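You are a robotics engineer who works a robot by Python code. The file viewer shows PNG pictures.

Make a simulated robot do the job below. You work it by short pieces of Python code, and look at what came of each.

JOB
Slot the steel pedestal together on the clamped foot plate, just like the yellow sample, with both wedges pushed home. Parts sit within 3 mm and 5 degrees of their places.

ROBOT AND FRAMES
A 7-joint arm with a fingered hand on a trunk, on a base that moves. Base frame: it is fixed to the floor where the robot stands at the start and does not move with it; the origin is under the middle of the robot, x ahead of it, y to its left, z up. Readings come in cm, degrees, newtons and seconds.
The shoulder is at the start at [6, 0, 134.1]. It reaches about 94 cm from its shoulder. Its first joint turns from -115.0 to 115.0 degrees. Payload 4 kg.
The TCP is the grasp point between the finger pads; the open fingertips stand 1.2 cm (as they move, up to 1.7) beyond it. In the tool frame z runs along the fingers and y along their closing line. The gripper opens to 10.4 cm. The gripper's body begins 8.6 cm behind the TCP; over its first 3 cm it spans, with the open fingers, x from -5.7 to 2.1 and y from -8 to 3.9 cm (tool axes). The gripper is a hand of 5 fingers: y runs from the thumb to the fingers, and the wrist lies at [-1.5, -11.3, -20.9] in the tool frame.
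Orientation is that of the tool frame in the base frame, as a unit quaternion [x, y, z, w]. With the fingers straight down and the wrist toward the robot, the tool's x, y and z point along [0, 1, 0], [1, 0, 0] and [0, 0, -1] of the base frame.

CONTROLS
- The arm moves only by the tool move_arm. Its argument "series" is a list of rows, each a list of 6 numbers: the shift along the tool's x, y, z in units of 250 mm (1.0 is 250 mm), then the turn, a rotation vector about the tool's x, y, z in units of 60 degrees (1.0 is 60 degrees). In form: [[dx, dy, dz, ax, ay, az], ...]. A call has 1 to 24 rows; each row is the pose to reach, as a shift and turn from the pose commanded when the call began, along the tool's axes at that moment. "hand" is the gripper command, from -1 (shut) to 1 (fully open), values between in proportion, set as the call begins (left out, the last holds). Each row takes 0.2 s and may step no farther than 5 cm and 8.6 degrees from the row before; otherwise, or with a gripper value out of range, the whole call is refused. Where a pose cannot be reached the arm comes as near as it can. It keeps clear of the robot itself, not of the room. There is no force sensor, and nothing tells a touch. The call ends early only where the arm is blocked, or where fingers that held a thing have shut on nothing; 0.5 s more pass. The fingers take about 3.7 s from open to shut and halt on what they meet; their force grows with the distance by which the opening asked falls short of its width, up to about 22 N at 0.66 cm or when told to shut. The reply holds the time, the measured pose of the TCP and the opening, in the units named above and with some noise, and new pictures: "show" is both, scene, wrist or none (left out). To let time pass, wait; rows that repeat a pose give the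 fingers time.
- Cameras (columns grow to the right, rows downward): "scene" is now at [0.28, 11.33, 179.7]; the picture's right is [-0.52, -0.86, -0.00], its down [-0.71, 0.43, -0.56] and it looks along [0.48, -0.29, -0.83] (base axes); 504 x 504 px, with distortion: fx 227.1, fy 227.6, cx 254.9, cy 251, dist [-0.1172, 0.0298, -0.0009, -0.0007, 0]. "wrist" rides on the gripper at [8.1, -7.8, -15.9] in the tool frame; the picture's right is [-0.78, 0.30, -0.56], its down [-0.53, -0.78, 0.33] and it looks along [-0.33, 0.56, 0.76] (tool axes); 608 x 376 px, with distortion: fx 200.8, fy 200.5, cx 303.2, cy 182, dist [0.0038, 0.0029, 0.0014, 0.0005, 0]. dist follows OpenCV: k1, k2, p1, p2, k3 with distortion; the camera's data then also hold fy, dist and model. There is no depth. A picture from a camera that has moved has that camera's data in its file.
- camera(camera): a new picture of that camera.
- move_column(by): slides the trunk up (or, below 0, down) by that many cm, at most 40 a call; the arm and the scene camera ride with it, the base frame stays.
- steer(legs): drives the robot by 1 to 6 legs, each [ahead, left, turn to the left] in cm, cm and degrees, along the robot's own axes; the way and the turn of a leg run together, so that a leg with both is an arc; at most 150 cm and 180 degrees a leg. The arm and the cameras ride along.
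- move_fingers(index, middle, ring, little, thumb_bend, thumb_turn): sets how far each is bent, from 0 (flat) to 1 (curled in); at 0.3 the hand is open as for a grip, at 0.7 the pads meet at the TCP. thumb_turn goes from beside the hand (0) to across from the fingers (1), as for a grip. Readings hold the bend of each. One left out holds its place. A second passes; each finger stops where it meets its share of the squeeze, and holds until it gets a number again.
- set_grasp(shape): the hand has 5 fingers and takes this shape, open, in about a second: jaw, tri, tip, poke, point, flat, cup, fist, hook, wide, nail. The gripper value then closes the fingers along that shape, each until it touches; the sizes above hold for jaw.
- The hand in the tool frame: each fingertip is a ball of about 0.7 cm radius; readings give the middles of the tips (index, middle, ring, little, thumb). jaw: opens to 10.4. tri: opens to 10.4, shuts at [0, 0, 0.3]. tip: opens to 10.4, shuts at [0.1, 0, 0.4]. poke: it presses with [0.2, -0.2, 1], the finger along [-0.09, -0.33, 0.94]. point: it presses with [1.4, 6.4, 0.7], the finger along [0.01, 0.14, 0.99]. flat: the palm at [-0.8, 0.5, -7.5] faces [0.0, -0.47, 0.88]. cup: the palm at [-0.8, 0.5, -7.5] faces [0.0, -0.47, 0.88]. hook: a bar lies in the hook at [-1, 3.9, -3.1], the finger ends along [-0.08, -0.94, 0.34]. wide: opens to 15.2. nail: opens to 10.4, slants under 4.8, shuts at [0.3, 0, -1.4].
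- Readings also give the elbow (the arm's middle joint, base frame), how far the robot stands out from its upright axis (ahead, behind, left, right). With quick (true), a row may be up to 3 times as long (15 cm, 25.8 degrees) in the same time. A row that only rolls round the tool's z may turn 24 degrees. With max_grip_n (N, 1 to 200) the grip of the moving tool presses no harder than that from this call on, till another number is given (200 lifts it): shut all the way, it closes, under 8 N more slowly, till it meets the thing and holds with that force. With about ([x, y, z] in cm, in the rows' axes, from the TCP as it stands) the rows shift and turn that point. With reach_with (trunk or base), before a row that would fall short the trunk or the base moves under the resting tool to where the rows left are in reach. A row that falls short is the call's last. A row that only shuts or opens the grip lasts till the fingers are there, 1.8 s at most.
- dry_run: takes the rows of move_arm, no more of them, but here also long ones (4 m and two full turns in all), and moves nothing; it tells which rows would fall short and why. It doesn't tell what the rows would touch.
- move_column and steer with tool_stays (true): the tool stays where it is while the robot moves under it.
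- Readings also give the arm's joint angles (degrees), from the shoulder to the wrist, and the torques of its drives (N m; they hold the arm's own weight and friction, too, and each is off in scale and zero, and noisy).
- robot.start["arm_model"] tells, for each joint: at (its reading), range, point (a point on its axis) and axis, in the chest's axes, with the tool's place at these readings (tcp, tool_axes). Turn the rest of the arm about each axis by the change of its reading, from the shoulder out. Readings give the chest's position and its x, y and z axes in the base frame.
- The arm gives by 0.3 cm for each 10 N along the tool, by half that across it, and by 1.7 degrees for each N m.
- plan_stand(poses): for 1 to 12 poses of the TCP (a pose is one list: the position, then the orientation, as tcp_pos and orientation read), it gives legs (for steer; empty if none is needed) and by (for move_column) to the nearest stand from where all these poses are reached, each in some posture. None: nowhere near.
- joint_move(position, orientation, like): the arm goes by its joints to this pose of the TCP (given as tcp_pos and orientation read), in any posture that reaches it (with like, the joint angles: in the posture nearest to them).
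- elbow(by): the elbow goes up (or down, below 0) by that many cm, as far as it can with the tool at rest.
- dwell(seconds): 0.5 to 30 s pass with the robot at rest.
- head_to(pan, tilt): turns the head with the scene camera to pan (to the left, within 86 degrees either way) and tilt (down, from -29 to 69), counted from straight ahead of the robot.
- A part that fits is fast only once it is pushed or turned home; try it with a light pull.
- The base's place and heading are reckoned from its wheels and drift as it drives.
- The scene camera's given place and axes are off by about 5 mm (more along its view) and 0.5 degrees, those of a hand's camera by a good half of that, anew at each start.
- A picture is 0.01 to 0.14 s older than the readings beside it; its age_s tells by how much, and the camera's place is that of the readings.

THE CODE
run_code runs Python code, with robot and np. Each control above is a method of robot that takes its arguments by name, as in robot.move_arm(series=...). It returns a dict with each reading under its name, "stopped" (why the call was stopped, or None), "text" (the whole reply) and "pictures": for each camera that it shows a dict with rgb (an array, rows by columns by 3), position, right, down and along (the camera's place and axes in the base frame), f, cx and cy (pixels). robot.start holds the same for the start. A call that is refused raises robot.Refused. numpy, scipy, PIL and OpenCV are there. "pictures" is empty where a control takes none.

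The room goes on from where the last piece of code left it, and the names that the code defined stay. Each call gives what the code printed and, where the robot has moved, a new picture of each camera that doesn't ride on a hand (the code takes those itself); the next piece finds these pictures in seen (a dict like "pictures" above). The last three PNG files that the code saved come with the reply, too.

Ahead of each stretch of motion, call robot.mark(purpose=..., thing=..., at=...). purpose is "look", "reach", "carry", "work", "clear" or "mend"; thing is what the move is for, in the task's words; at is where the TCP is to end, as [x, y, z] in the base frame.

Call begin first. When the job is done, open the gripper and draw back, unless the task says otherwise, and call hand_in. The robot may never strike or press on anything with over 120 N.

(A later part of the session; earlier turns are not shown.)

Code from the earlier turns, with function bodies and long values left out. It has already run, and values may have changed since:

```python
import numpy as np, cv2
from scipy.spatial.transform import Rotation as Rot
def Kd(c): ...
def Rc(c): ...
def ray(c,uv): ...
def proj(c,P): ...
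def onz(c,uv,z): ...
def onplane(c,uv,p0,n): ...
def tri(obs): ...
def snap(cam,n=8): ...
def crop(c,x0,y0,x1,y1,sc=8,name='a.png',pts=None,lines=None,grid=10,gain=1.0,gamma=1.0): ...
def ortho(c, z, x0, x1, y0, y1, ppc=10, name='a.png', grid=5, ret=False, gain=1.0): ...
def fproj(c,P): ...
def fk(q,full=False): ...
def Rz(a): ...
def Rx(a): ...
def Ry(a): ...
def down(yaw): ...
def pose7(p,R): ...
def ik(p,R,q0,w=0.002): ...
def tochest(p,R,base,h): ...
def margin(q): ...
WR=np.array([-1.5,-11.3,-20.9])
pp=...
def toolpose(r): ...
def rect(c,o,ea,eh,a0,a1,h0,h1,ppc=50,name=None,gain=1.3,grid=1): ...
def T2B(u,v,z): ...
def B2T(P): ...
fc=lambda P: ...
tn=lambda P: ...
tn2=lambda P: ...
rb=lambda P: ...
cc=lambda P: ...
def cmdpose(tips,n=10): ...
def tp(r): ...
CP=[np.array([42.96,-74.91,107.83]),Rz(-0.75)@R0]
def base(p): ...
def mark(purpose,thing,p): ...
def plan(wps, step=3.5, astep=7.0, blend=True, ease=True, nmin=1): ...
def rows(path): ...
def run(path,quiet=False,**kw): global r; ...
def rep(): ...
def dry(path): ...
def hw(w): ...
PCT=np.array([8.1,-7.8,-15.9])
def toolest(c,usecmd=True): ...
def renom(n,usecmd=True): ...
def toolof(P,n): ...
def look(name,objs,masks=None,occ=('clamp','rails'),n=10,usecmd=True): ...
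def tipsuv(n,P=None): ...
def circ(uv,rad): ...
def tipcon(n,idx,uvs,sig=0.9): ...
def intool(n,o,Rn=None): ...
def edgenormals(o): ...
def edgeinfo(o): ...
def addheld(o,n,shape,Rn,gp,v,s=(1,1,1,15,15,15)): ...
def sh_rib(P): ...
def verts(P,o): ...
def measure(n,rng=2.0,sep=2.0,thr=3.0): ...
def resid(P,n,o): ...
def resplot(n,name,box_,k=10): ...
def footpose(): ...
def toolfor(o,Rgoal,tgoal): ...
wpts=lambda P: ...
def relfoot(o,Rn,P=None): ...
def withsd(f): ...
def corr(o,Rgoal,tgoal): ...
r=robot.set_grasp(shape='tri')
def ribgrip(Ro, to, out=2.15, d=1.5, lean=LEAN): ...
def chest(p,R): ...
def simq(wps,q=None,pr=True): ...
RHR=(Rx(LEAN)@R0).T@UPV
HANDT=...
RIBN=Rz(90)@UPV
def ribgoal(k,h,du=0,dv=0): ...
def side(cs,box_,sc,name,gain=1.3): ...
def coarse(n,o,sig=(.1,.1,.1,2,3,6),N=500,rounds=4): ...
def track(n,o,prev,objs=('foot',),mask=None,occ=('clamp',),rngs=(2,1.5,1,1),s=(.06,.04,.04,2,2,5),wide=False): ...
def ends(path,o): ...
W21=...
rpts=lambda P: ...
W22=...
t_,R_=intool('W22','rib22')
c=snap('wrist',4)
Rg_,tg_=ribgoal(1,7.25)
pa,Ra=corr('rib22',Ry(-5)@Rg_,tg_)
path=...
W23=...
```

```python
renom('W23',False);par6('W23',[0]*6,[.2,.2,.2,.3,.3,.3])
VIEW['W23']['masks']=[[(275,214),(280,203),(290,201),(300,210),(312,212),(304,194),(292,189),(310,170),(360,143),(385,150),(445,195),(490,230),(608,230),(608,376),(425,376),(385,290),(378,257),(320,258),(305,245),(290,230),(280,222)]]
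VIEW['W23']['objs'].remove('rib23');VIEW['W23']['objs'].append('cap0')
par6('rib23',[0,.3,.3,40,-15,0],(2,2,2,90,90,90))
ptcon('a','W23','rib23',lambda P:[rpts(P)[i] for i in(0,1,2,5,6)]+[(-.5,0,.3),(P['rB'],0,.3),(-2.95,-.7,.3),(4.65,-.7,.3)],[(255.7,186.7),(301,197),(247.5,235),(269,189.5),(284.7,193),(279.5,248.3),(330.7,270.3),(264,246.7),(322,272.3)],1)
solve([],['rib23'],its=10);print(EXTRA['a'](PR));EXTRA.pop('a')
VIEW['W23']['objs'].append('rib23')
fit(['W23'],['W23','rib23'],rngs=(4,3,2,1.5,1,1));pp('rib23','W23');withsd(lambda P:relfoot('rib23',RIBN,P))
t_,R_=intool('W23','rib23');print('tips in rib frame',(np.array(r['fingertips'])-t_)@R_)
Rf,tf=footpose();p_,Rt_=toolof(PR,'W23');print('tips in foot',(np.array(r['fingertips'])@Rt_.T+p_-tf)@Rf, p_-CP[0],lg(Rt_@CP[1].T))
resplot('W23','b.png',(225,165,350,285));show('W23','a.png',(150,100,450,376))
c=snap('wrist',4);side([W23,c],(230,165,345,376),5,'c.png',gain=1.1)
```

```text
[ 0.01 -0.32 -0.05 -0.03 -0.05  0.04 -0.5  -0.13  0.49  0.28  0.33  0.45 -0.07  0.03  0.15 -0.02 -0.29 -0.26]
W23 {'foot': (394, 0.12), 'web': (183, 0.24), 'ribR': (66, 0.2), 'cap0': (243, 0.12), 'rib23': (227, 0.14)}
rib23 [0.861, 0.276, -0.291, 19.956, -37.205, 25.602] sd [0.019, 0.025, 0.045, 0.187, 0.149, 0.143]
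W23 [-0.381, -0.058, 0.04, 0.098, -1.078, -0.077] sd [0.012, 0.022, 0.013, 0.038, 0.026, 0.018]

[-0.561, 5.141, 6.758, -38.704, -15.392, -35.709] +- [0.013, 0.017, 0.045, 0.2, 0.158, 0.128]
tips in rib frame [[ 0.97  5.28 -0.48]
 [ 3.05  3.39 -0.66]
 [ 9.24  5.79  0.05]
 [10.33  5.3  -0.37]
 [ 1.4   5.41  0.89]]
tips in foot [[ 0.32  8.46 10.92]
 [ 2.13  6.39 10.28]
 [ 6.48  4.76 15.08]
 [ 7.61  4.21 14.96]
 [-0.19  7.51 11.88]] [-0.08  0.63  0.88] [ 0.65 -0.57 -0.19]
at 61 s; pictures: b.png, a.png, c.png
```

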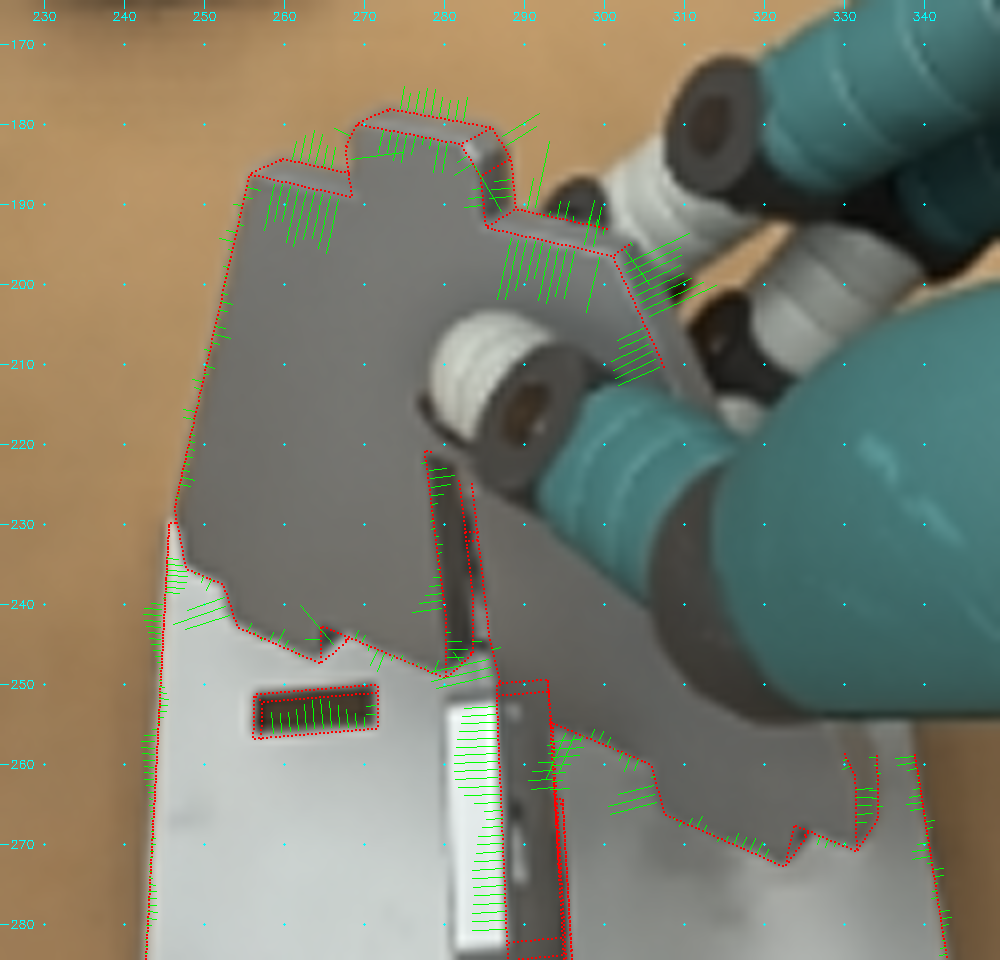

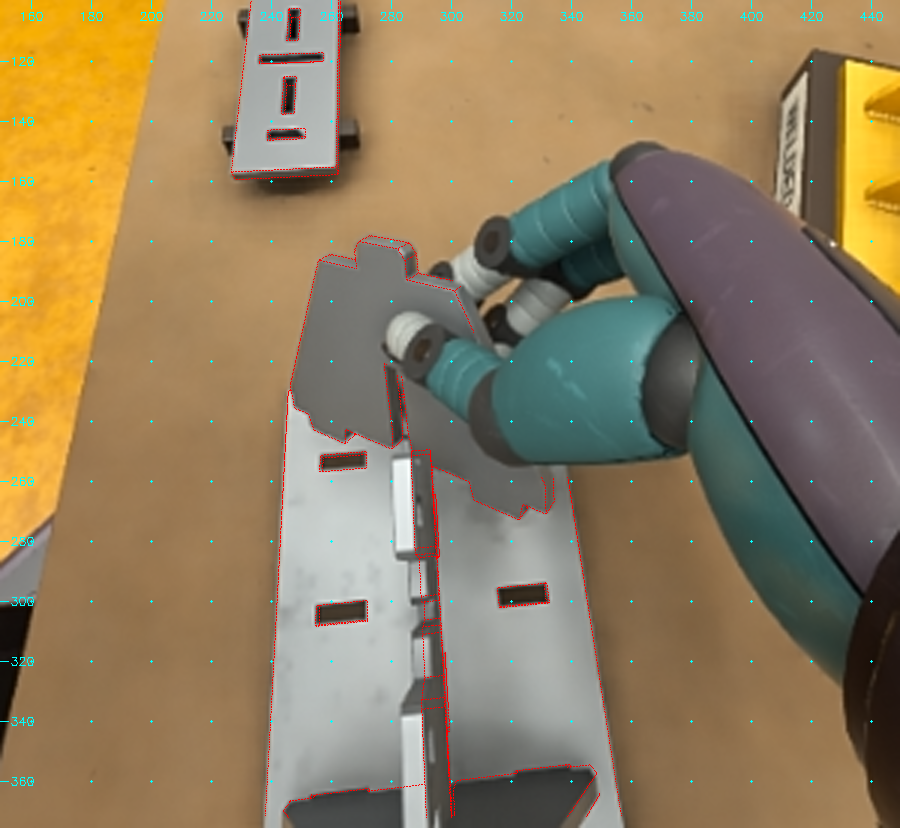

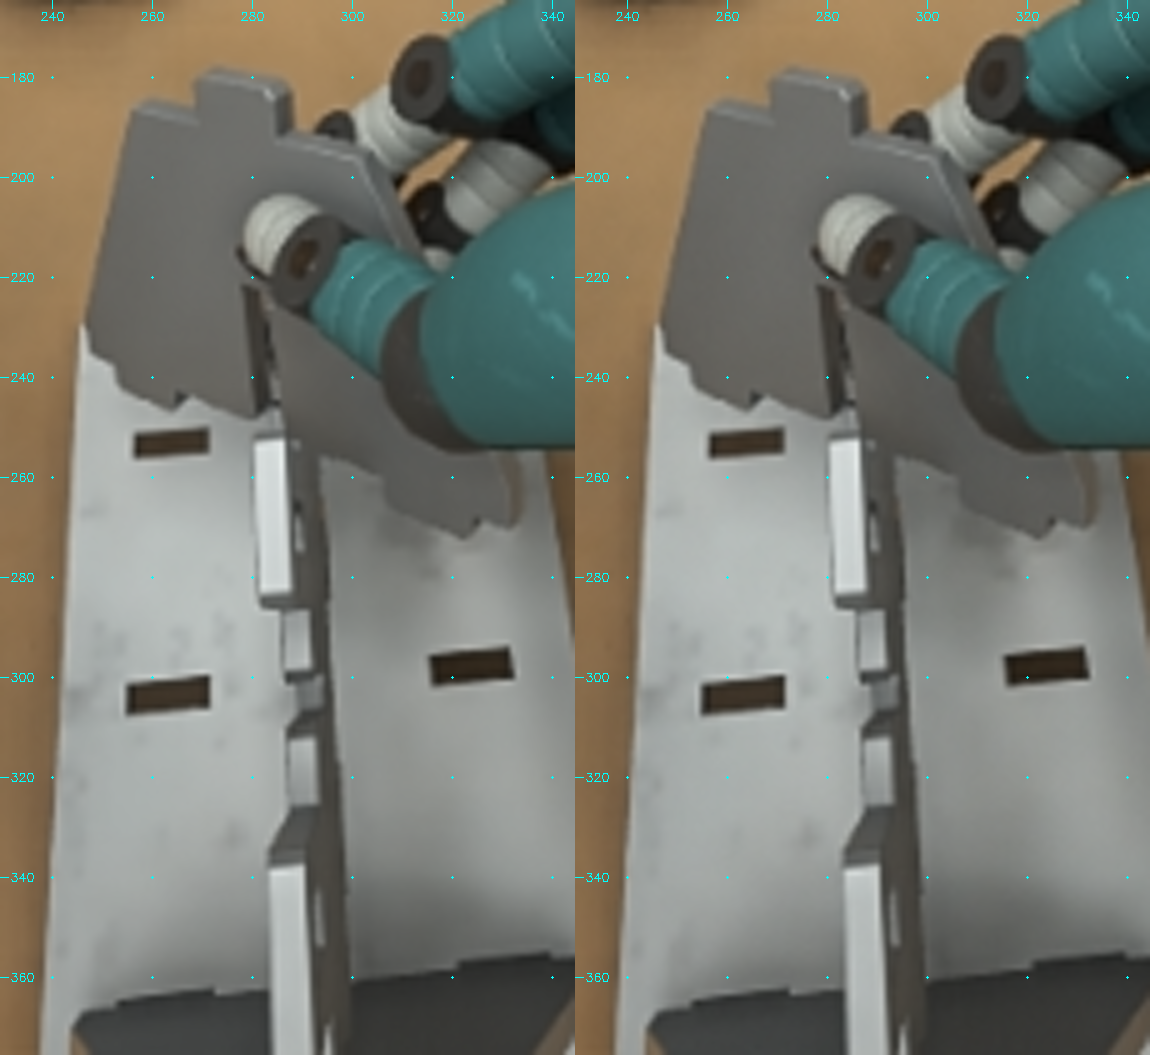

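```python
mark('mend','side rib that caught on the web',CP[0]+[0,0,4])
run([(CP[0]+[0,0,d],CP[1]) for d in(.3,.6,.9,1.2,1.5,1.8)]);print(r['fingertips'],r['bend'])
W24=look('W24',('foot','web','ribR'),VIEW['W23']['masks'],occ=('clamp',))
crop(W24,220,160,350,290,8,'a.png',gain=1.2)
```

```text
t 63.1 cmd [ 58.11 -24.07  97.32] [23.5  24.76 63.49] | read-cmd [-0.15  0.07  0.02] [0.01 0.15 0.08] | w 0.01 
   q [5.2, 63.4, 5.9, 104.3, -125.8, -42.5, 72.2] tq [-2.03, -20.27, 1.75, -0.33, -0.38, -1.07, -0.07] trunk [-92.1, 6.9]
["joints allow a turn about the tool's z of: [90.0, -280.0]"]
[[1.07, 0.99, 0.59], [-0.96, 0.2, 0.21], [-2.52, -0.52, -6.52], [-3.66, -0.59, -7.07], [1.48, -0.35, 0.11]] [0.63, 0.72, 1.0, 1.0, 0.73, 0.95]
W24 cam in cmd tool [  8.24  -7.9  -15.71] [-0.05  0.15  0.03]
at 63 s; pictures: scene, a.png
```

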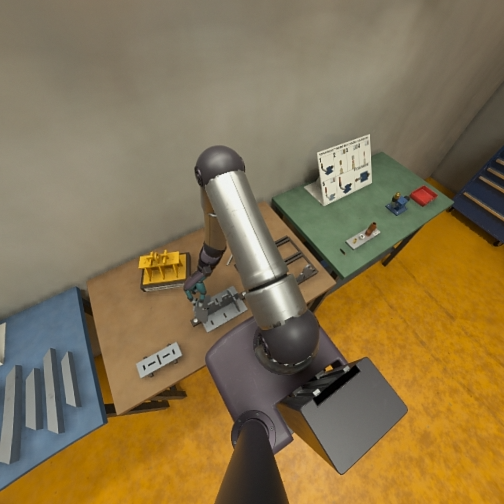

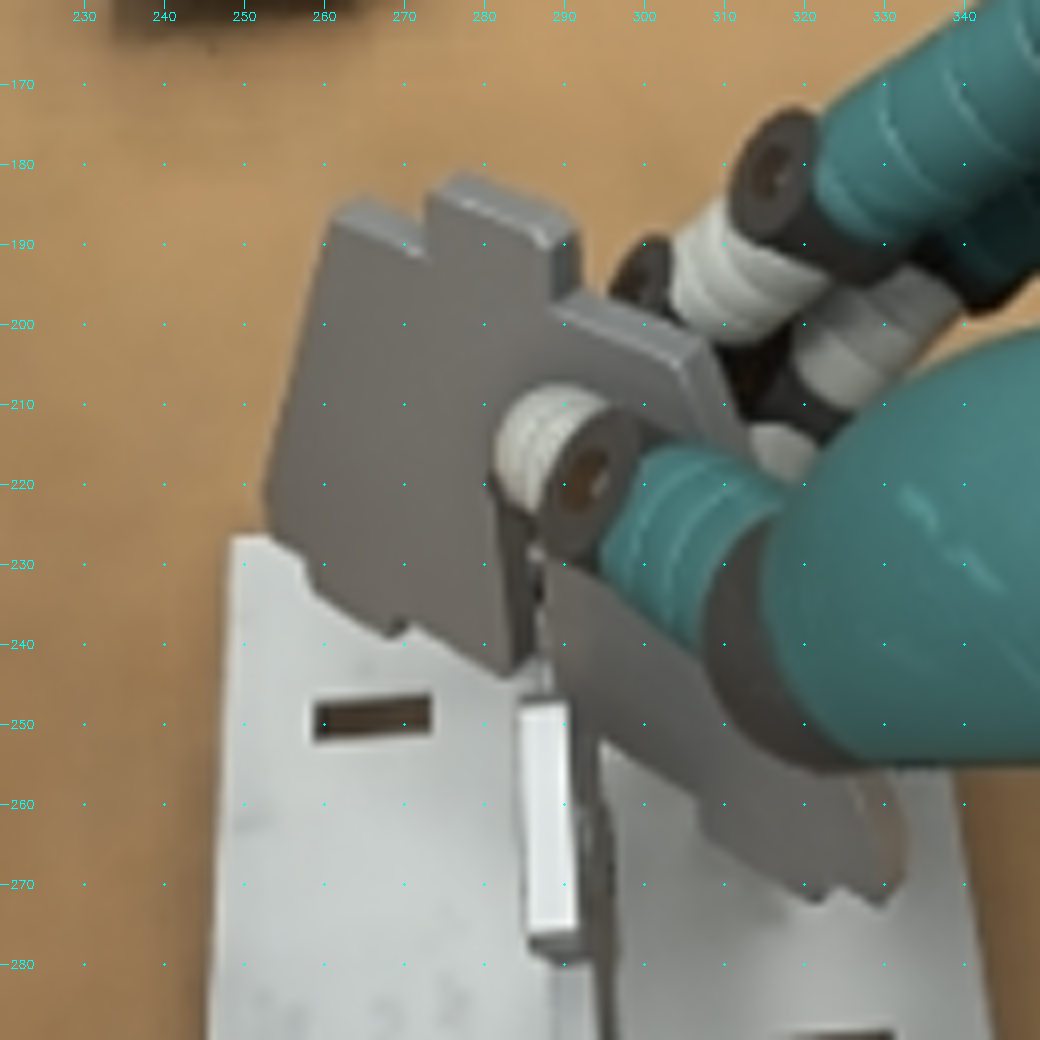

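```python
def handmask(n):
    uv,rad=tipsuv(n);th=uv[4];ix=uv[0]
    return [[tuple(th+[-10,0]),tuple(th+[-6,-9]),tuple(th+[3,-11]),tuple(th+[14,-5]),(318,215),(345,197),(445,195),(490,230),(608,230),(608,376),(425,376),(385,290),(378,259),(325,264),(308,252),tuple(th+[3,16]),tuple(th+[-8,9])]]
def refit(n,o,prev,sig=(.2,.1,.1,5,5,6),pri=(.3,.15,.1,15,15,15),objs=('foot','ribR')):
    VIEW[n]['masks']=handmask(n);VIEW[n]['objs']=list(objs);VIEW[n]['occ']=['clamp','web']
    O=OBJ[prev];addheld(o,n,O['shape'],O['Rn'],O['gp'],get6(PR,prev),pri)
    coarse(n,o,sig,N=1500,rounds=5)
    fit([n],[n,o],rngs=(3,2,1.5,1,1));pp(o)
    a=withsd(lambda P:relfoot(o,RIBN,P));print('euler z,y,x',Rot.from_matrix(rv(a[3:])).as_euler('ZYX',degrees=True))
    t_,R_=intool(n,o);print('tips in rib frame',((np.array(r['fingertips'])-t_)@R_)[[0,1,4]].tolist().__repr__() if 0 else ((np.array(r['fingertips'])-t_)@R_)[[0,1,4]].round(2).tolist())
    print('tool-cmd',toolof(PR,n)[0]-CP[0],lg(toolof(PR,n)[1]@CP[1].T))
    resplot(n,'b.png',(215,160,350,290))
refit('W24','rib24','rib23')
```

```text
coarse [  0.34   0.07  -0.1   10.3  -33.79  27.06] 9.880272038415098
W24 {'foot': (384, 0.15), 'ribR': (132, 0.28), 'rib24': (204, 0.14)}
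rib24 [0.326, 0.053, -0.109, 10.35, -33.123, 26.711] sd [0.022, 0.026, 0.047, 0.151, 0.158, 0.116]

[-0.385, 5.093, 6.845, -30.722, -12.875, -40.496] +- [0.018, 0.02, 0.051, 0.169, 0.179, 0.12]
euler z,y,x [-36.79 -21.79 -24.86]
tips in rib frame [[0.92, 5.39, -0.5], [2.62, 4.0, -0.75], [1.42, 5.46, 0.89]]
tool-cmd [-0.15  0.16 -0.1 ] [-0.12  0.11  0.17]
at 63 s; pictures: b.png
```

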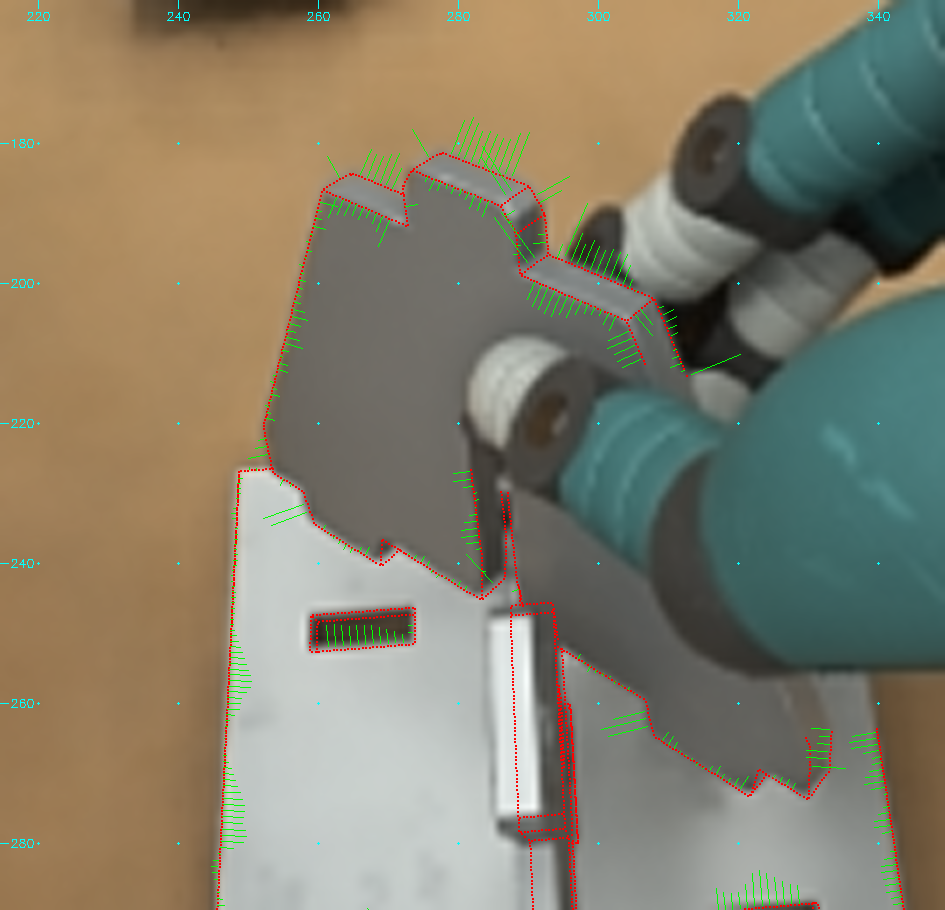

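```python
run([(CP[0]+[0,.2*d,d],CP[1]) for d in(.3,.6,.9,1.2,1.5,1.8,2.1)]);print(r['fingertips'],r['bend'])
W25=look('W25',('foot','web','ribR'),VIEW['W23']['masks'],occ=('clamp',))
crop(W25,220,160,350,290,8,'a.png',gain=1.2)
refit('W25','rib25','rib24')
```

```text
t 64.9 cmd [ 58.11 -23.65  99.42] [23.5  24.76 63.49] | read-cmd [-0.12  0.14 -0.09] [-0.1   0.05  0.24] | w 0.01 
   q [4.1, 59.9, 5.6, 106.0, -125.9, -43.4, 74.0] tq [-3.2, -20.09, 2.09, -0.63, -0.08, -1.66, 0.07] trunk [-92.1, 6.9]
["joints allow a turn about the tool's z of: [90.0, -290.0]"]
[[0.96, 1.04, 0.69], [-0.98, -0.05, 0.04], [-2.52, -0.52, -6.52], [-3.66, -0.59, -7.07], [1.57, -0.34, 0.11]] [0.63, 0.73, 1.0, 1.0, 0.73, 0.95]
W25 cam in cmd tool [  8.17  -7.72 -15.72] [0.09 0.18 0.16]
coarse [  0.4    0.02  -0.07  12.93 -35.3   30.23] 9.59384012938157
W25 {'foot': (371, 0.12), 'ribR': (150, 0.14), 'rib25': (214, 0.14)}
rib25 [0.382, 0.019, -0.092, 12.888, -35.358, 30.134] sd [0.019, 0.021, 0.036, 0.154, 0.149, 0.112]

[-0.366, 5.098, 8.984, -35.004, -14.723, -42.291] +- [0.016, 0.016, 0.041, 0.17, 0.162, 0.119]
euler z,y,x [-37.45 -25.11 -28.23]
tips in rib frame [[0.92, 5.35, -0.59], [2.8, 4.0, -0.67], [1.46, 5.49, 0.93]]
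tool-cmd [-0.08  0.09 -0.19] [-0.29  0.14  0.13]
at 65 s; pictures: scene, a.png, b.png
```

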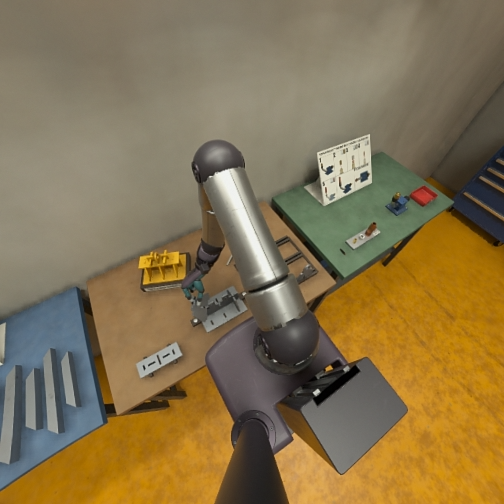

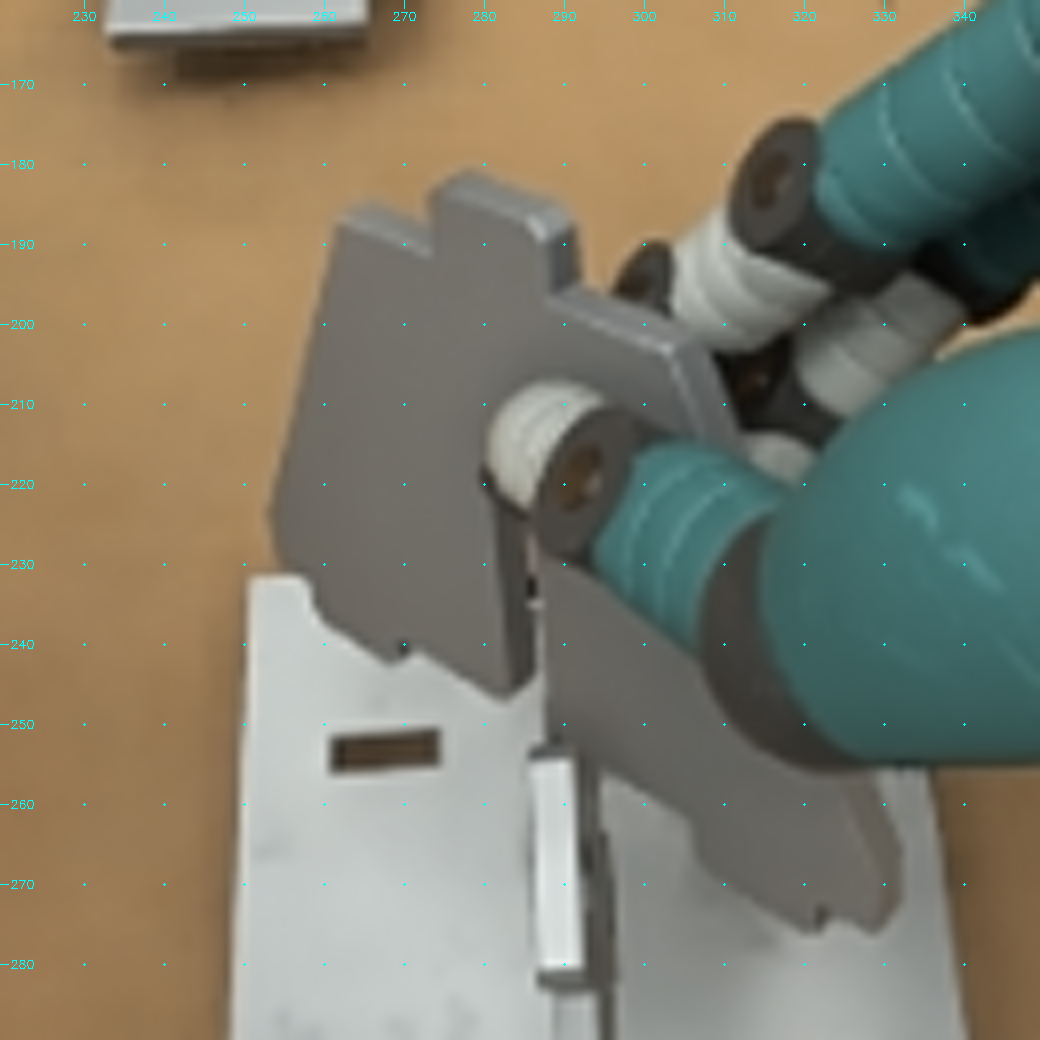

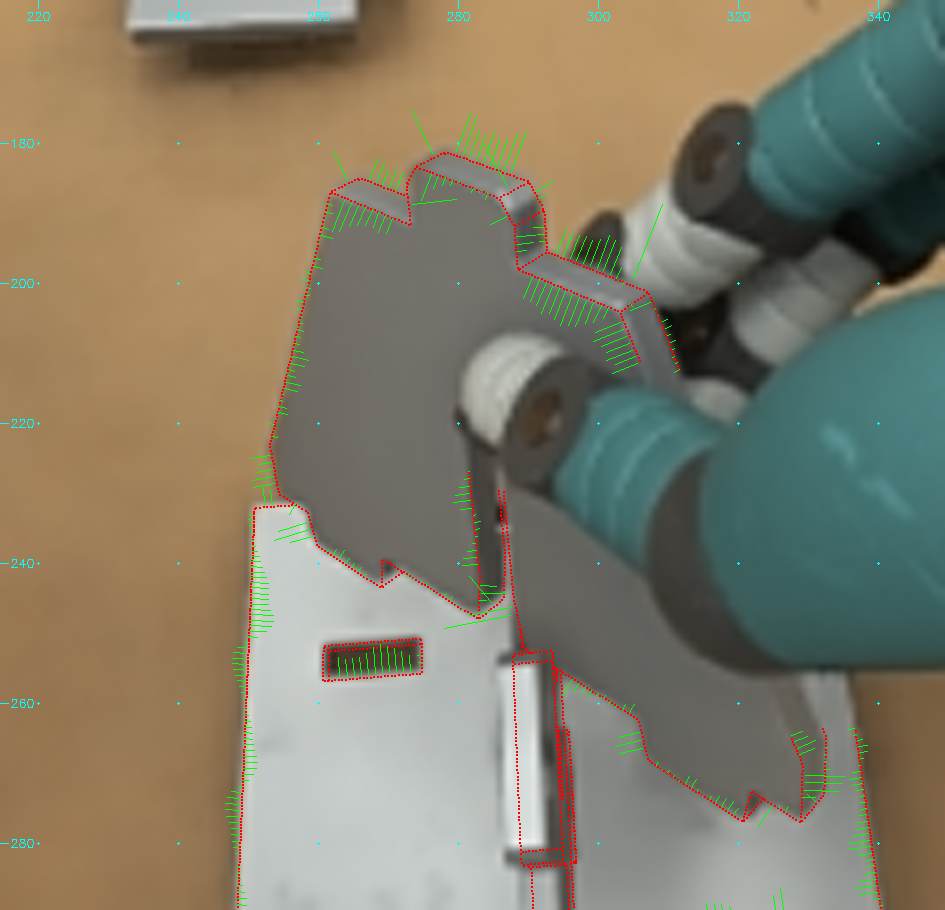

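```python
pa,Ra=corr('rib25',*ribgoal(1,9.0));print(pa,lg(Ra@CP[1].T));print('axes',Ra.T,'wrist',pa+Ra@WR,'cam',pa+Ra@PCT)
wps=[(pa,Ra),(pa-[0,0,7.2],Ra)]
dry(wps);simq(wps)
t_,R_=intool('W25','rib25');print((np.array([[-5.8,4,-2.5],[-5.8,-1,-4],[-5.8,3.9,-8.6],[-5.8,-8,-11.6],[-2.7,3,-3],[-2.7,0.5,-2.8],[-4.3,2.8,-3.8],[.2,-3.2,-4.8]])-t_)@R_)
VIEW['W25']['objs'].append('web25');addobj('web25',sh_web,UPV,get6(PR,'web'),[.1,.1,.02,.05,4,1]);VIEW['W25']['occ']=['clamp'];PR['web25.ry']=-.9
fit(['W25'],['W25','web25'],rngs=(2,1.5,1,1));withsd(lambda P:relfoot('web25',UPV,P));resplot('W25','a.png',(225,160,360,376))
```

```text
[ 59.12 -24.22  99.4 ] [35.12 14.43 42.29]
axes [[-0.54 -0.53  0.65]
 [-0.28  0.85  0.45]
 [-0.79  0.06 -0.61]] wrist [ 79.65 -34.22 106.12] cam [ 69.49 -36.03 110.9 ]
every row is in reach
[ 59.12 -24.22  99.4 ] [   3.   87.    9.   63. -151.  -99.   65.] 0.00
[ 59.12 -24.22  92.2 ] [   2.   99.    9.   50. -152. -100.   64.] 0.01
[[ 6.21  4.21 -6.54]
 [ 8.87  2.91 -2.24]
 [11.04  7.91 -6.17]
 [16.93  4.46  4.03]
 [ 5.22  6.1  -4.02]
 [ 5.81  4.86 -1.92]
 [ 6.78  5.45 -4.67]
 [ 6.91  6.34  2.84]]
W25 {'foot': (371, 0.12), 'ribR': (149, 0.14), 'rib25': (213, 0.14), 'web25': (126, 0.19)}
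[-0.094, 0.013, 0.004, 0.015, -0.684, 0.035] +- [0.03, 0.021, 0.02, 0.05, 0.18, 0.115]
at 65 s; pictures: scene, a.png
```

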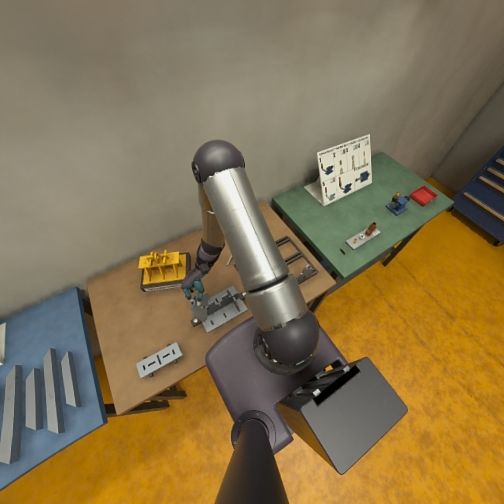

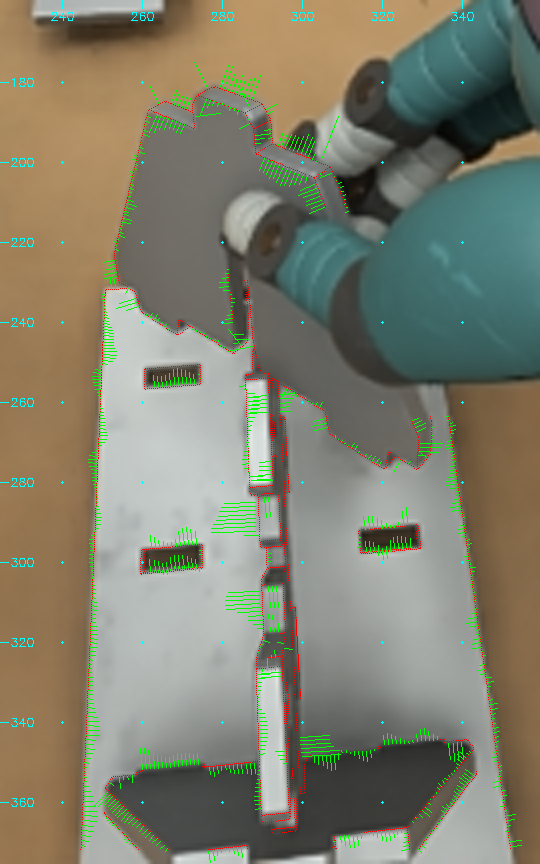

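```python
c6,c11=camof('W6'),camof('W11')
SP={}
for k,a,b in [('capFR',(361.5,60),(324,89.5)),('capNR',(342.5,61),(305,95)),('baseNRb',(287,132.5),(263.7,153.3)),('baseFRt',(348,104.3),(319.3,122.5))]:
    SP[k],e=tri([(c6,a),(c11,b)]);print(k,SP[k],e)
pa,Ra=corr('rib25',*ribgoal(1,8.6,dv=.2))
wlow=pa-[0,0,7]+Ra@WR;print({k:round(np.linalg.norm(v-wlow),1) for k,v in SP.items()})
Ro,to=OBJ['rib25']['pose'](PR);Rg_,tg_=ribgoal(1,8.6,dv=.2)
path=[(CP[0]+[0,.4,.2],CP[1])]
w=np.r_[.3,.7,np.ones(9),.7,.3];fs=np.cumsum(w)/w.sum()
for f in fs:
    t0=to+[0,.8,.4];path.append(corr('rib25',rv(lg(Rg_@Ro.T)*f)@Ro,t0+(tg_-t0)*f))
if min(np.linalg.norm(v-wlow) for v in SP.values())>7.5 and dry(path):
    mark('mend','side rib that turned in the grip',pa)
    run(path);print(r['fingertips'],r['bend'])
    W26=look('W26',('foot','web','ribR'),VIEW['W23']['masks'],occ=('clamp',))
    crop(W26,0,0,608,376,2,'a.png',gain=1.2,grid=50)
    refit('W26','rib26','rib25')
```

```text
capFR [ 84.22 -25.32  97.45] [0.01, 0.01]
capNR [ 78.67 -23.21  97.44] [0.01, 0.01]
baseNRb [ 73.06 -23.66  85.29] [0.02, 0.02]
baseFRt [ 87.32 -29.43  89.09] [0.0, 0.0]
{'capFR': np.float64(9.9), 'capNR': np.float64(10.9), 'baseNRb': np.float64(18.2), 'baseFRt': np.float64(13.1)}
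every row is in reach
t 68.3 cmd [ 59.12 -24.03  99.  ] [ 56.41  27.09 110.43] | read-cmd [-0.08 -0.01 -0.05] [-0.07 -0.2   0.12] | w 0.01 
   q [0.3, 87.1, 6.4, 62.8, -148.3, -99.3, 63.3] tq [-3.3, -23.43, 1.86, -2.35, 0.41, -2.28, 0.13] trunk [-92.1, 6.9]
["joints allow a turn about the tool's z of: [140.0, -30.0]"]
[[1.2, 1.2, 0.6], [-0.96, -0.1, 0.09], [-2.52, -0.52, -6.52], [-3.66, -0.59, -7.07], [1.71, -0.1, 0.02]] [0.62, 0.73, 1.0, 1.0, 0.73, 0.94]
W26 cam in cmd tool [  8.1   -7.72 -15.64] [0.08 0.05 0.07]
coarse [  0.52   0.16  -0.11  19.2  -35.1   31.37] 10.104179993874698
W26 {'foot': (288, 0.06), 'ribR': (67, 0.11), 'rib26': (215, 0.18)}
rib26 [0.54, 0.155, -0.128, 19.529, -34.94, 31.215] sd [0.02, 0.025, 0.044, 0.185, 0.155, 0.148]

[0.082, 5.568, 8.702, -5.86, -1.225, 2.222] +- [0.035, 0.023, 0.03, 0.185, 0.161, 0.162]
euler z,y,x [ 2.28 -1.11 -5.88]
tips in rib frame [[0.95, 5.54, -0.57], [2.86, 3.82, -0.69], [1.45, 5.49, 0.86]]
tool-cmd [-0.11  0.01 -0.17] [-0.16 -0.04 -0.04]
at 68 s; pictures: scene, a.png, b.png
```

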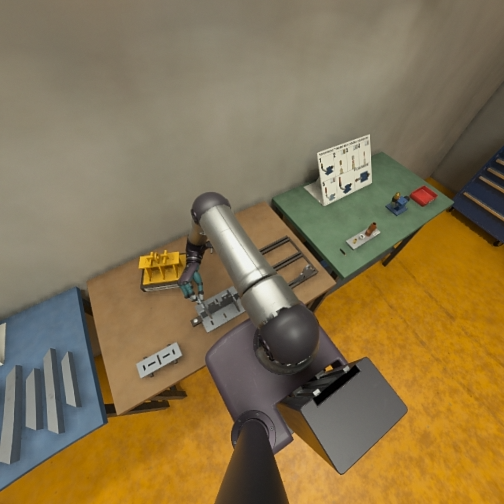

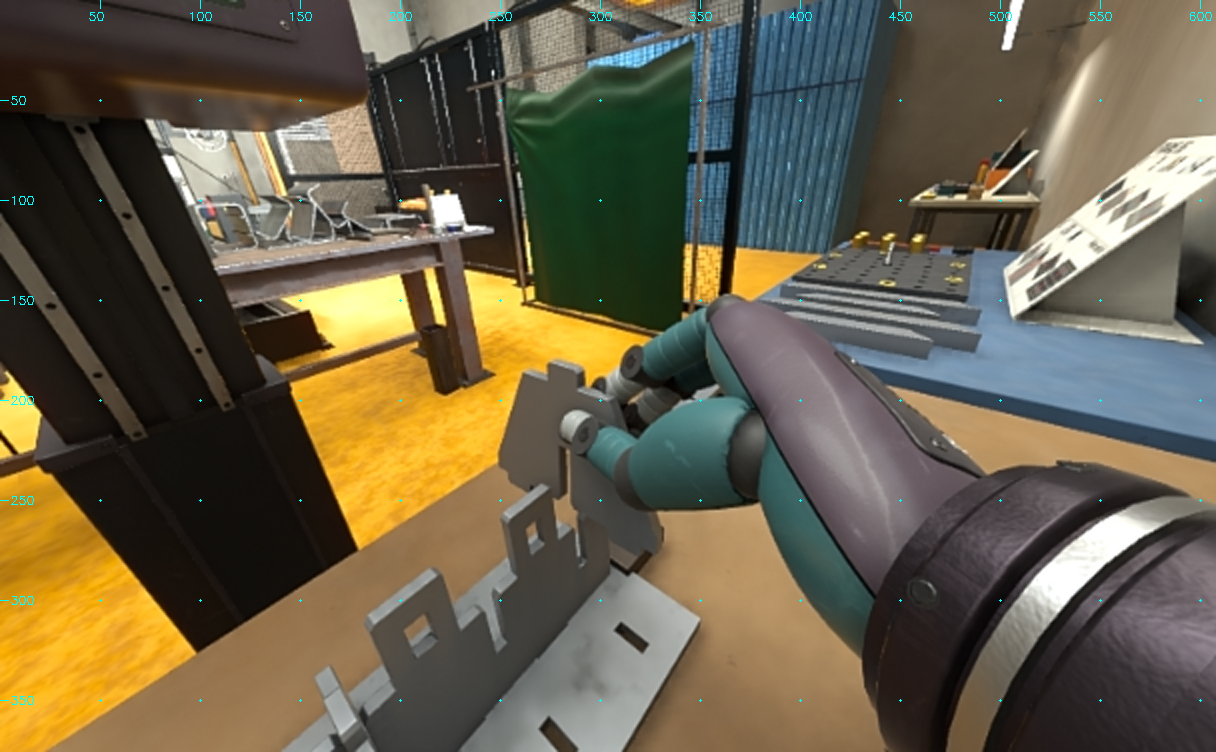

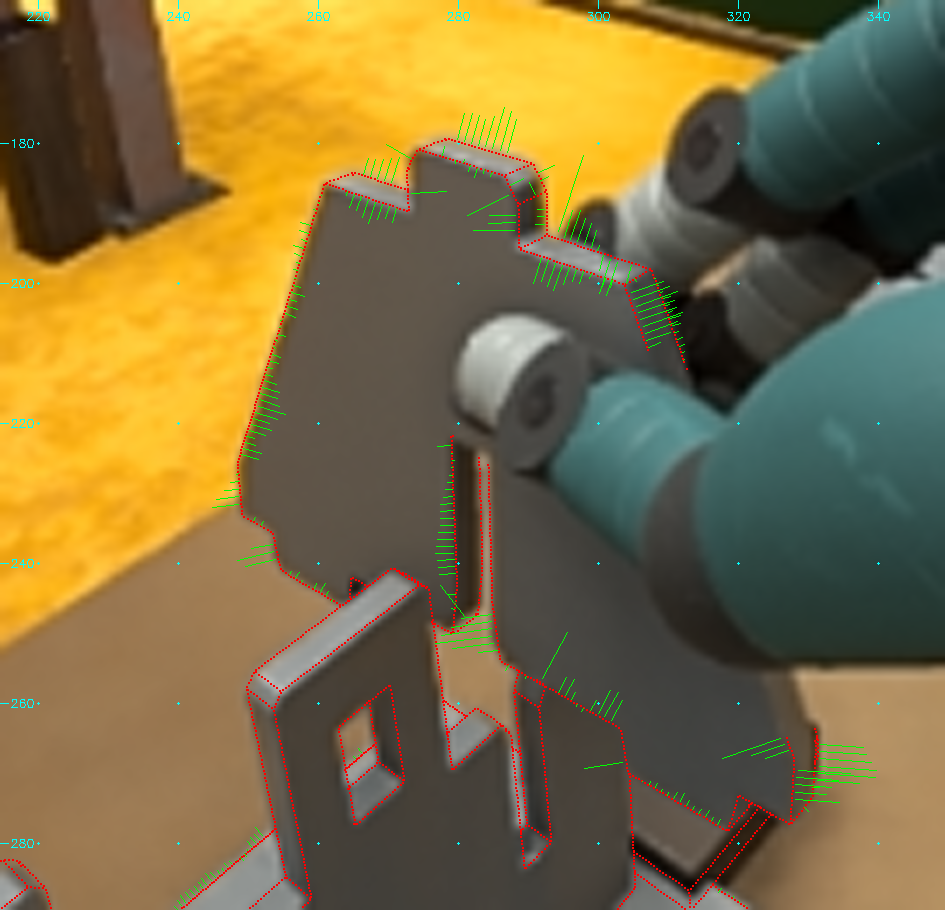

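```python
WEB='web25'
def refit(n,o,prev,sig=(.1,.1,.05,3,3,3),pri=(.3,.15,.1,15,15,15),objs=None,box_=(215,160,350,290),freeweb=True):
    VIEW[n]['masks']=handmask(n);VIEW[n]['objs']=list(objs or('foot','ribR',WEB));VIEW[n]['occ']=['clamp']
    O=OBJ[prev];addheld(o,n,O['shape'],O['Rn'],O['gp'],get6(PR,prev),pri)
    coarse(n,o,sig,N=800,rounds=4)
    fit([n],[n,o]+([WEB] if freeweb else []),rngs=(3,2,1.5,1,1));pp(o)
    print('web',end=' ');withsd(lambda P:relfoot(WEB,UPV,P))
    a=withsd(lambda P:relfoot(o,RIBN,P))
    t_,R_=intool(n,o);print('tips in rib frame',((np.array(r['fingertips'])-t_)@R_)[[0,1,4]].round(2).tolist())
    print('tool-cmd',toolof(PR,n)[0]-CP[0],lg(toolof(PR,n)[1]@CP[1].T))
    resplot(n,'b.png',box_);return a
def ribgoal(k,h,du=0,dv=0):
    Rf,tf=footpose();w=relfoot(WEB,UPV)
    return Rf@RIBN,tf+Rf@np.array([w[0]*.7+du,k*PR['P']+w[1]*.7+dv,h])
refit('W26','rib26','rib26',box_=(140,165,360,376))
pa,Ra=corr('rib26',*ribgoal(1,7.5))
path=[(CP[0]+(pa-CP[0])*f,rv(lg(Ra@CP[1].T)*f)@CP[1]) for f in(.15,.4,.65,.88,1)]
if dry(path+[(pa-[0,0,6],Ra)]):
    mark('carry','side rib to the left slot of the web',pa-[0,0,6])
    run(path)
    W27=look('W27',('foot',));refit('W27','rib27','rib26',box_=(140,165,360,376))
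```

```text
coarse [  0.54   0.15  -0.13  19.51 -35.39  31.41] 10.224591488419042
W26 {'foot': (289, 0.06), 'ribR': (65, 0.11), 'web25': (528, 0.12), 'rib26': (214, 0.18)}
rib26 [0.542, 0.154, -0.131, 19.527, -34.954, 31.221] sd [0.02, 0.025, 0.043, 0.185, 0.155, 0.148]

web [-0.036, -0.026, -0.004, -0.005, 0.296, 0.247] +- [0.011, 0.01, 0.016, 0.045, 0.072, 0.075]
[0.087, 5.565, 8.708, -5.847, -1.232, 2.203] +- [0.035, 0.022, 0.029, 0.183, 0.161, 0.159]
tips in rib frame [[0.95, 5.53, -0.57], [2.86, 3.82, -0.69], [1.45, 5.49, 0.85]]
tool-cmd [-0.11  0.   -0.17] [-0.15 -0.04 -0.05]
every row is in reach
t 69.9 cmd [ 59.12 -24.19  97.79] [ 61.44  21.06 110.24] | read-cmd [-0.19  0.11  0.01] [-0.21 -0.04  0.37] | w 0.01 
   q [2.5, 91.3, 7.6, 59.3, -147.1, -102.3, 60.2] tq [-2.85, -23.59, 2.13, -1.88, 0.39, -2.07, 0.09] trunk [-92.1, 6.9]
["joints allow a turn about the tool's z of: [140.0, -20.0]"]
W27 cam in cmd tool [  7.92  -7.77 -15.73] [ 0.14  0.36 -0.05]
coarse [  0.55   0.14  -0.2   20.01 -35.01  30.81] 10.174897939613718
W27 {'foot': (424, 0.05), 'ribR': (107, 0.2), 'web25': (625, 0.17), 'rib27': (195, 0.16)}
rib27 [0.531, 0.174, -0.102, 19.932, -35.002, 31.247] sd [0.02, 0.023, 0.039, 0.236, 0.166, 0.142]

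web [-0.058, -0.001, -0.012, 0.029, 0.441, 0.188] +- [0.015, 0.009, 0.015, 0.044, 0.113, 0.072]
[0.025, 5.933, 7.544, -0.498, -0.088, 0.405] +- [0.03, 0.024, 0.025, 0.204, 0.192, 0.168]
tips in rib frame [[0.97, 5.55, -0.54], [2.88, 3.83, -0.67], [1.47, 5.5, 0.88]]
tool-cmd [-0.05  0.02 -0.1 ] [-0.32  0.05  0.19]
at 70 s; pictures: scene, b.png
```

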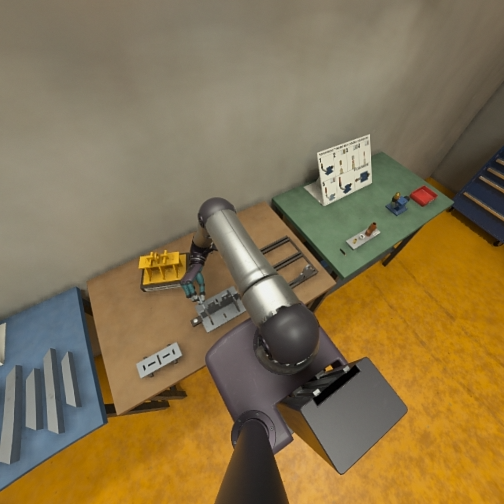

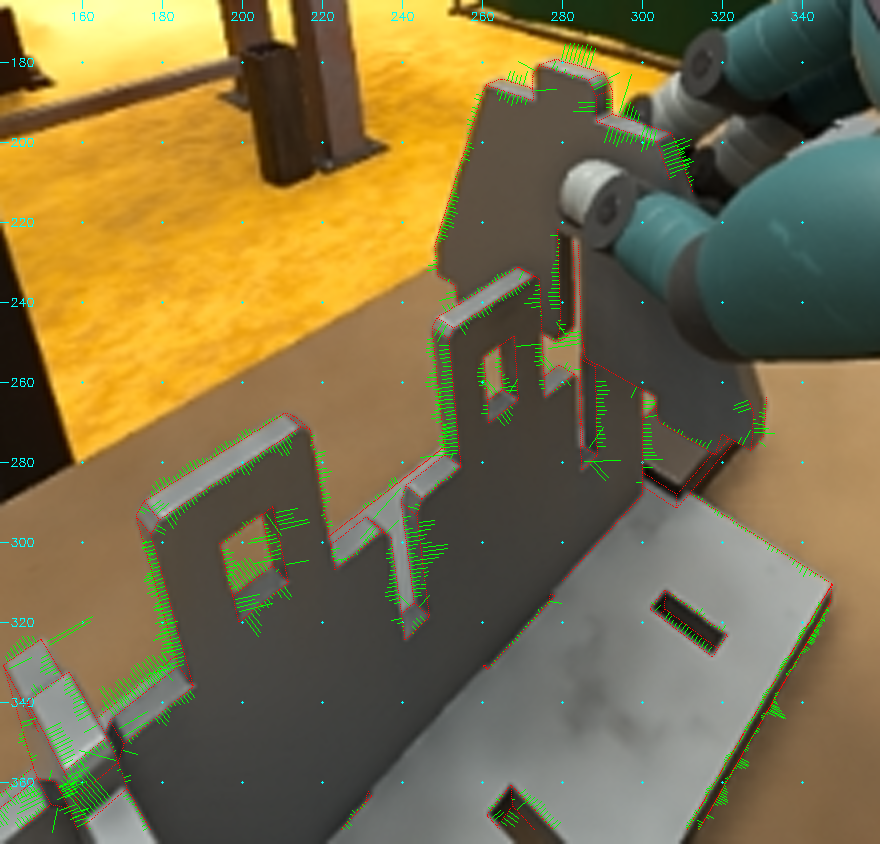

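```python
def shiftto(o,k,h,**kw):
    R,t=OBJ[o]['pose'](PR);return CP[0]+ribgoal(k,h,**kw)[1]-t
pa=shiftto('rib27',1,7.4)
run([(pa-[0,0,d],CP[1]) for d in(0,.2,.5,.8,1.0)])
W28=look('W28',('foot',));a=refit('W28','rib28','rib27',box_=(140,165,360,376))
if abs(a[2]-6.4)<.15 and np.abs(a[3:]).max()<1.5:
    pa,Ra=corr('rib28',*ribgoal(1,6.2))
    run([(pa-[0,0,d],Ra) for d in(0,.5,1.1,1.7,2.1,2.3)])
    W29=look('W29',('foot',));a=refit('W29','rib29','rib28',box_=(140,165,360,376))
```

```text
t 71.4 cmd [ 59.06 -24.12  96.64] [ 61.44  21.06 110.24] | read-cmd [-0.16  0.09 -0.  ] [-0.21 -0.04  0.37] | w 0.01 
   q [2.2, 93.1, 7.4, 57.6, -147.0, -102.3, 60.1] tq [-3.16, -23.0, 2.46, -2.28, 0.43, -2.03, 0.01] trunk [-92.1, 6.9]
["joints allow a turn about the tool's z of: [140.0, -20.0]"]
W28 cam in cmd tool [  7.99  -7.55 -15.82] [ 0.1   0.41 -0.06]
coarse [  0.53   0.12  -0.15  21.52 -35.22  34.41] 9.9101532880994
W28 {'foot': (467, 0.06), 'ribR': (125, 0.1), 'web25': (684, 0.14), 'rib28': (195, 0.15)}
rib28 [0.527, 0.165, -0.149, 21.748, -34.733, 34.861] sd [0.021, 0.026, 0.039, 0.373, 0.219, 0.164]

web [-0.075, 0.0, -0.011, 0.018, 0.613, 0.107] +- [0.014, 0.009, 0.014, 0.043, 0.113, 0.064]
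[-0.069, 5.805, 6.48, -3.973, 0.05, -1.616] +- [0.029, 0.03, 0.026, 0.311, 0.288, 0.186]
tips in rib frame [[1.08, 5.4, -0.49], [2.97, 3.86, -0.68], [1.53, 5.44, 0.96]]
tool-cmd [-0.11  0.07 -0.06] [-0.34  0.1   0.16]
at 71 s; pictures: scene, b.png
```

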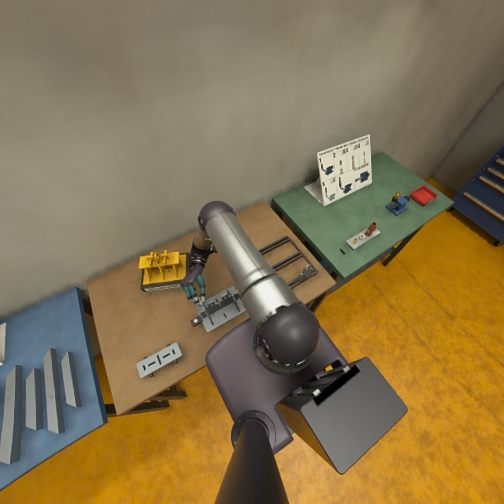

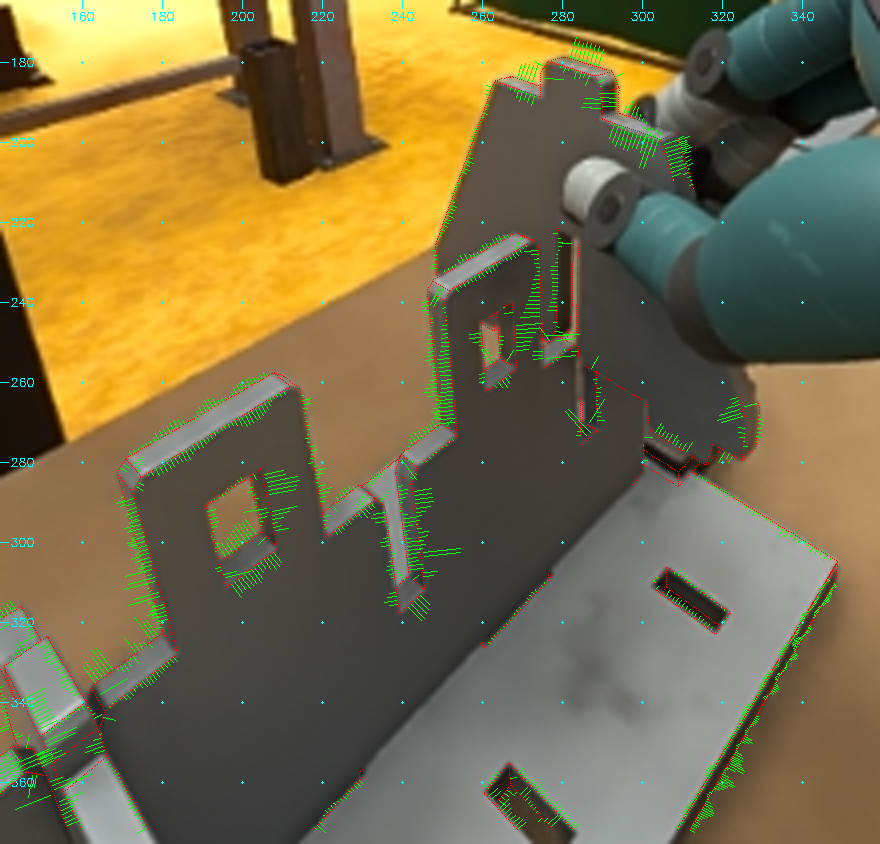

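```python
pa,Ra=corr('rib28',*ribgoal(1,4.2,du=.04,dv=.03))
path=[(CP[0]+(pa-CP[0])*[g,g,f],rv(lg(Ra@CP[1].T)*g)@CP[1]) for f,g in((.03,.35),(.15,.7),(.35,1),(.6,1),(.85,1),(1,1))]
if dry(path+[(pa-[0,0,3],Ra)]):
    run(path);print(r['fingertips'],r['bend'])
    W29=look('W29',('foot',));a=refit('W29','rib29','rib28',box_=(140,165,360,376))
```

```text
every row is in reach
t 73.2 cmd [ 59.1  -24.15  94.38] [ 63.95  18.26 113.16] | read-cmd [0.06 0.15 0.17] [-0.24  0.16  0.14] | w 0.01 
   q [1.8, 99.1, 7.9, 49.9, -147.4, -106.4, 57.8] tq [-2.98, -22.92, 2.31, -2.18, 0.43, -2.26, 0.03] trunk [-92.1, 6.9]
["joints allow a turn about the tool's z of: [140.0, -10.0]"]
[[1.01, 1.07, 0.56], [-0.98, -0.21, -0.05], [-2.52, -0.52, -6.52], [-3.66, -0.59, -7.07], [1.71, -0.14, -0.05]] [0.63, 0.73, 1.0, 1.0, 0.73, 0.94]
W29 cam in cmd tool [  8.02  -7.83 -15.88] [-0.08  0.26 -0.28]
coarse [  0.48   0.13  -0.08  20.96 -35.87  34.75] 9.754486483350544
W29 {'foot': (595, 0.1), 'ribR': (232, 0.18), 'web25': (919, 0.18), 'rib29': (130, 0.12)}
rib29 [0.524, 0.083, -0.166, 19.607, -34.289, 33.961] sd [0.022, 0.025, 0.043, 0.418, 0.248, 0.188]

web [-0.054, -0.021, 0.001, -0.087, 0.492, 0.208] +- [0.007, 0.005, 0.009, 0.037, 0.068, 0.056]
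[0.024, 6.117, 4.142, 1.972, 1.19, -0.077] +- [0.029, 0.026, 0.029, 0.307, 0.28, 0.3]
tips in rib frame [[1.03, 5.4, -0.57], [2.95, 3.89, -0.7], [1.49, 5.5, 0.88]]
tool-cmd [-0.01  0.05 -0.12] [-0.47  0.29  0.24]
at 73 s; pictures: scene, b.png
```

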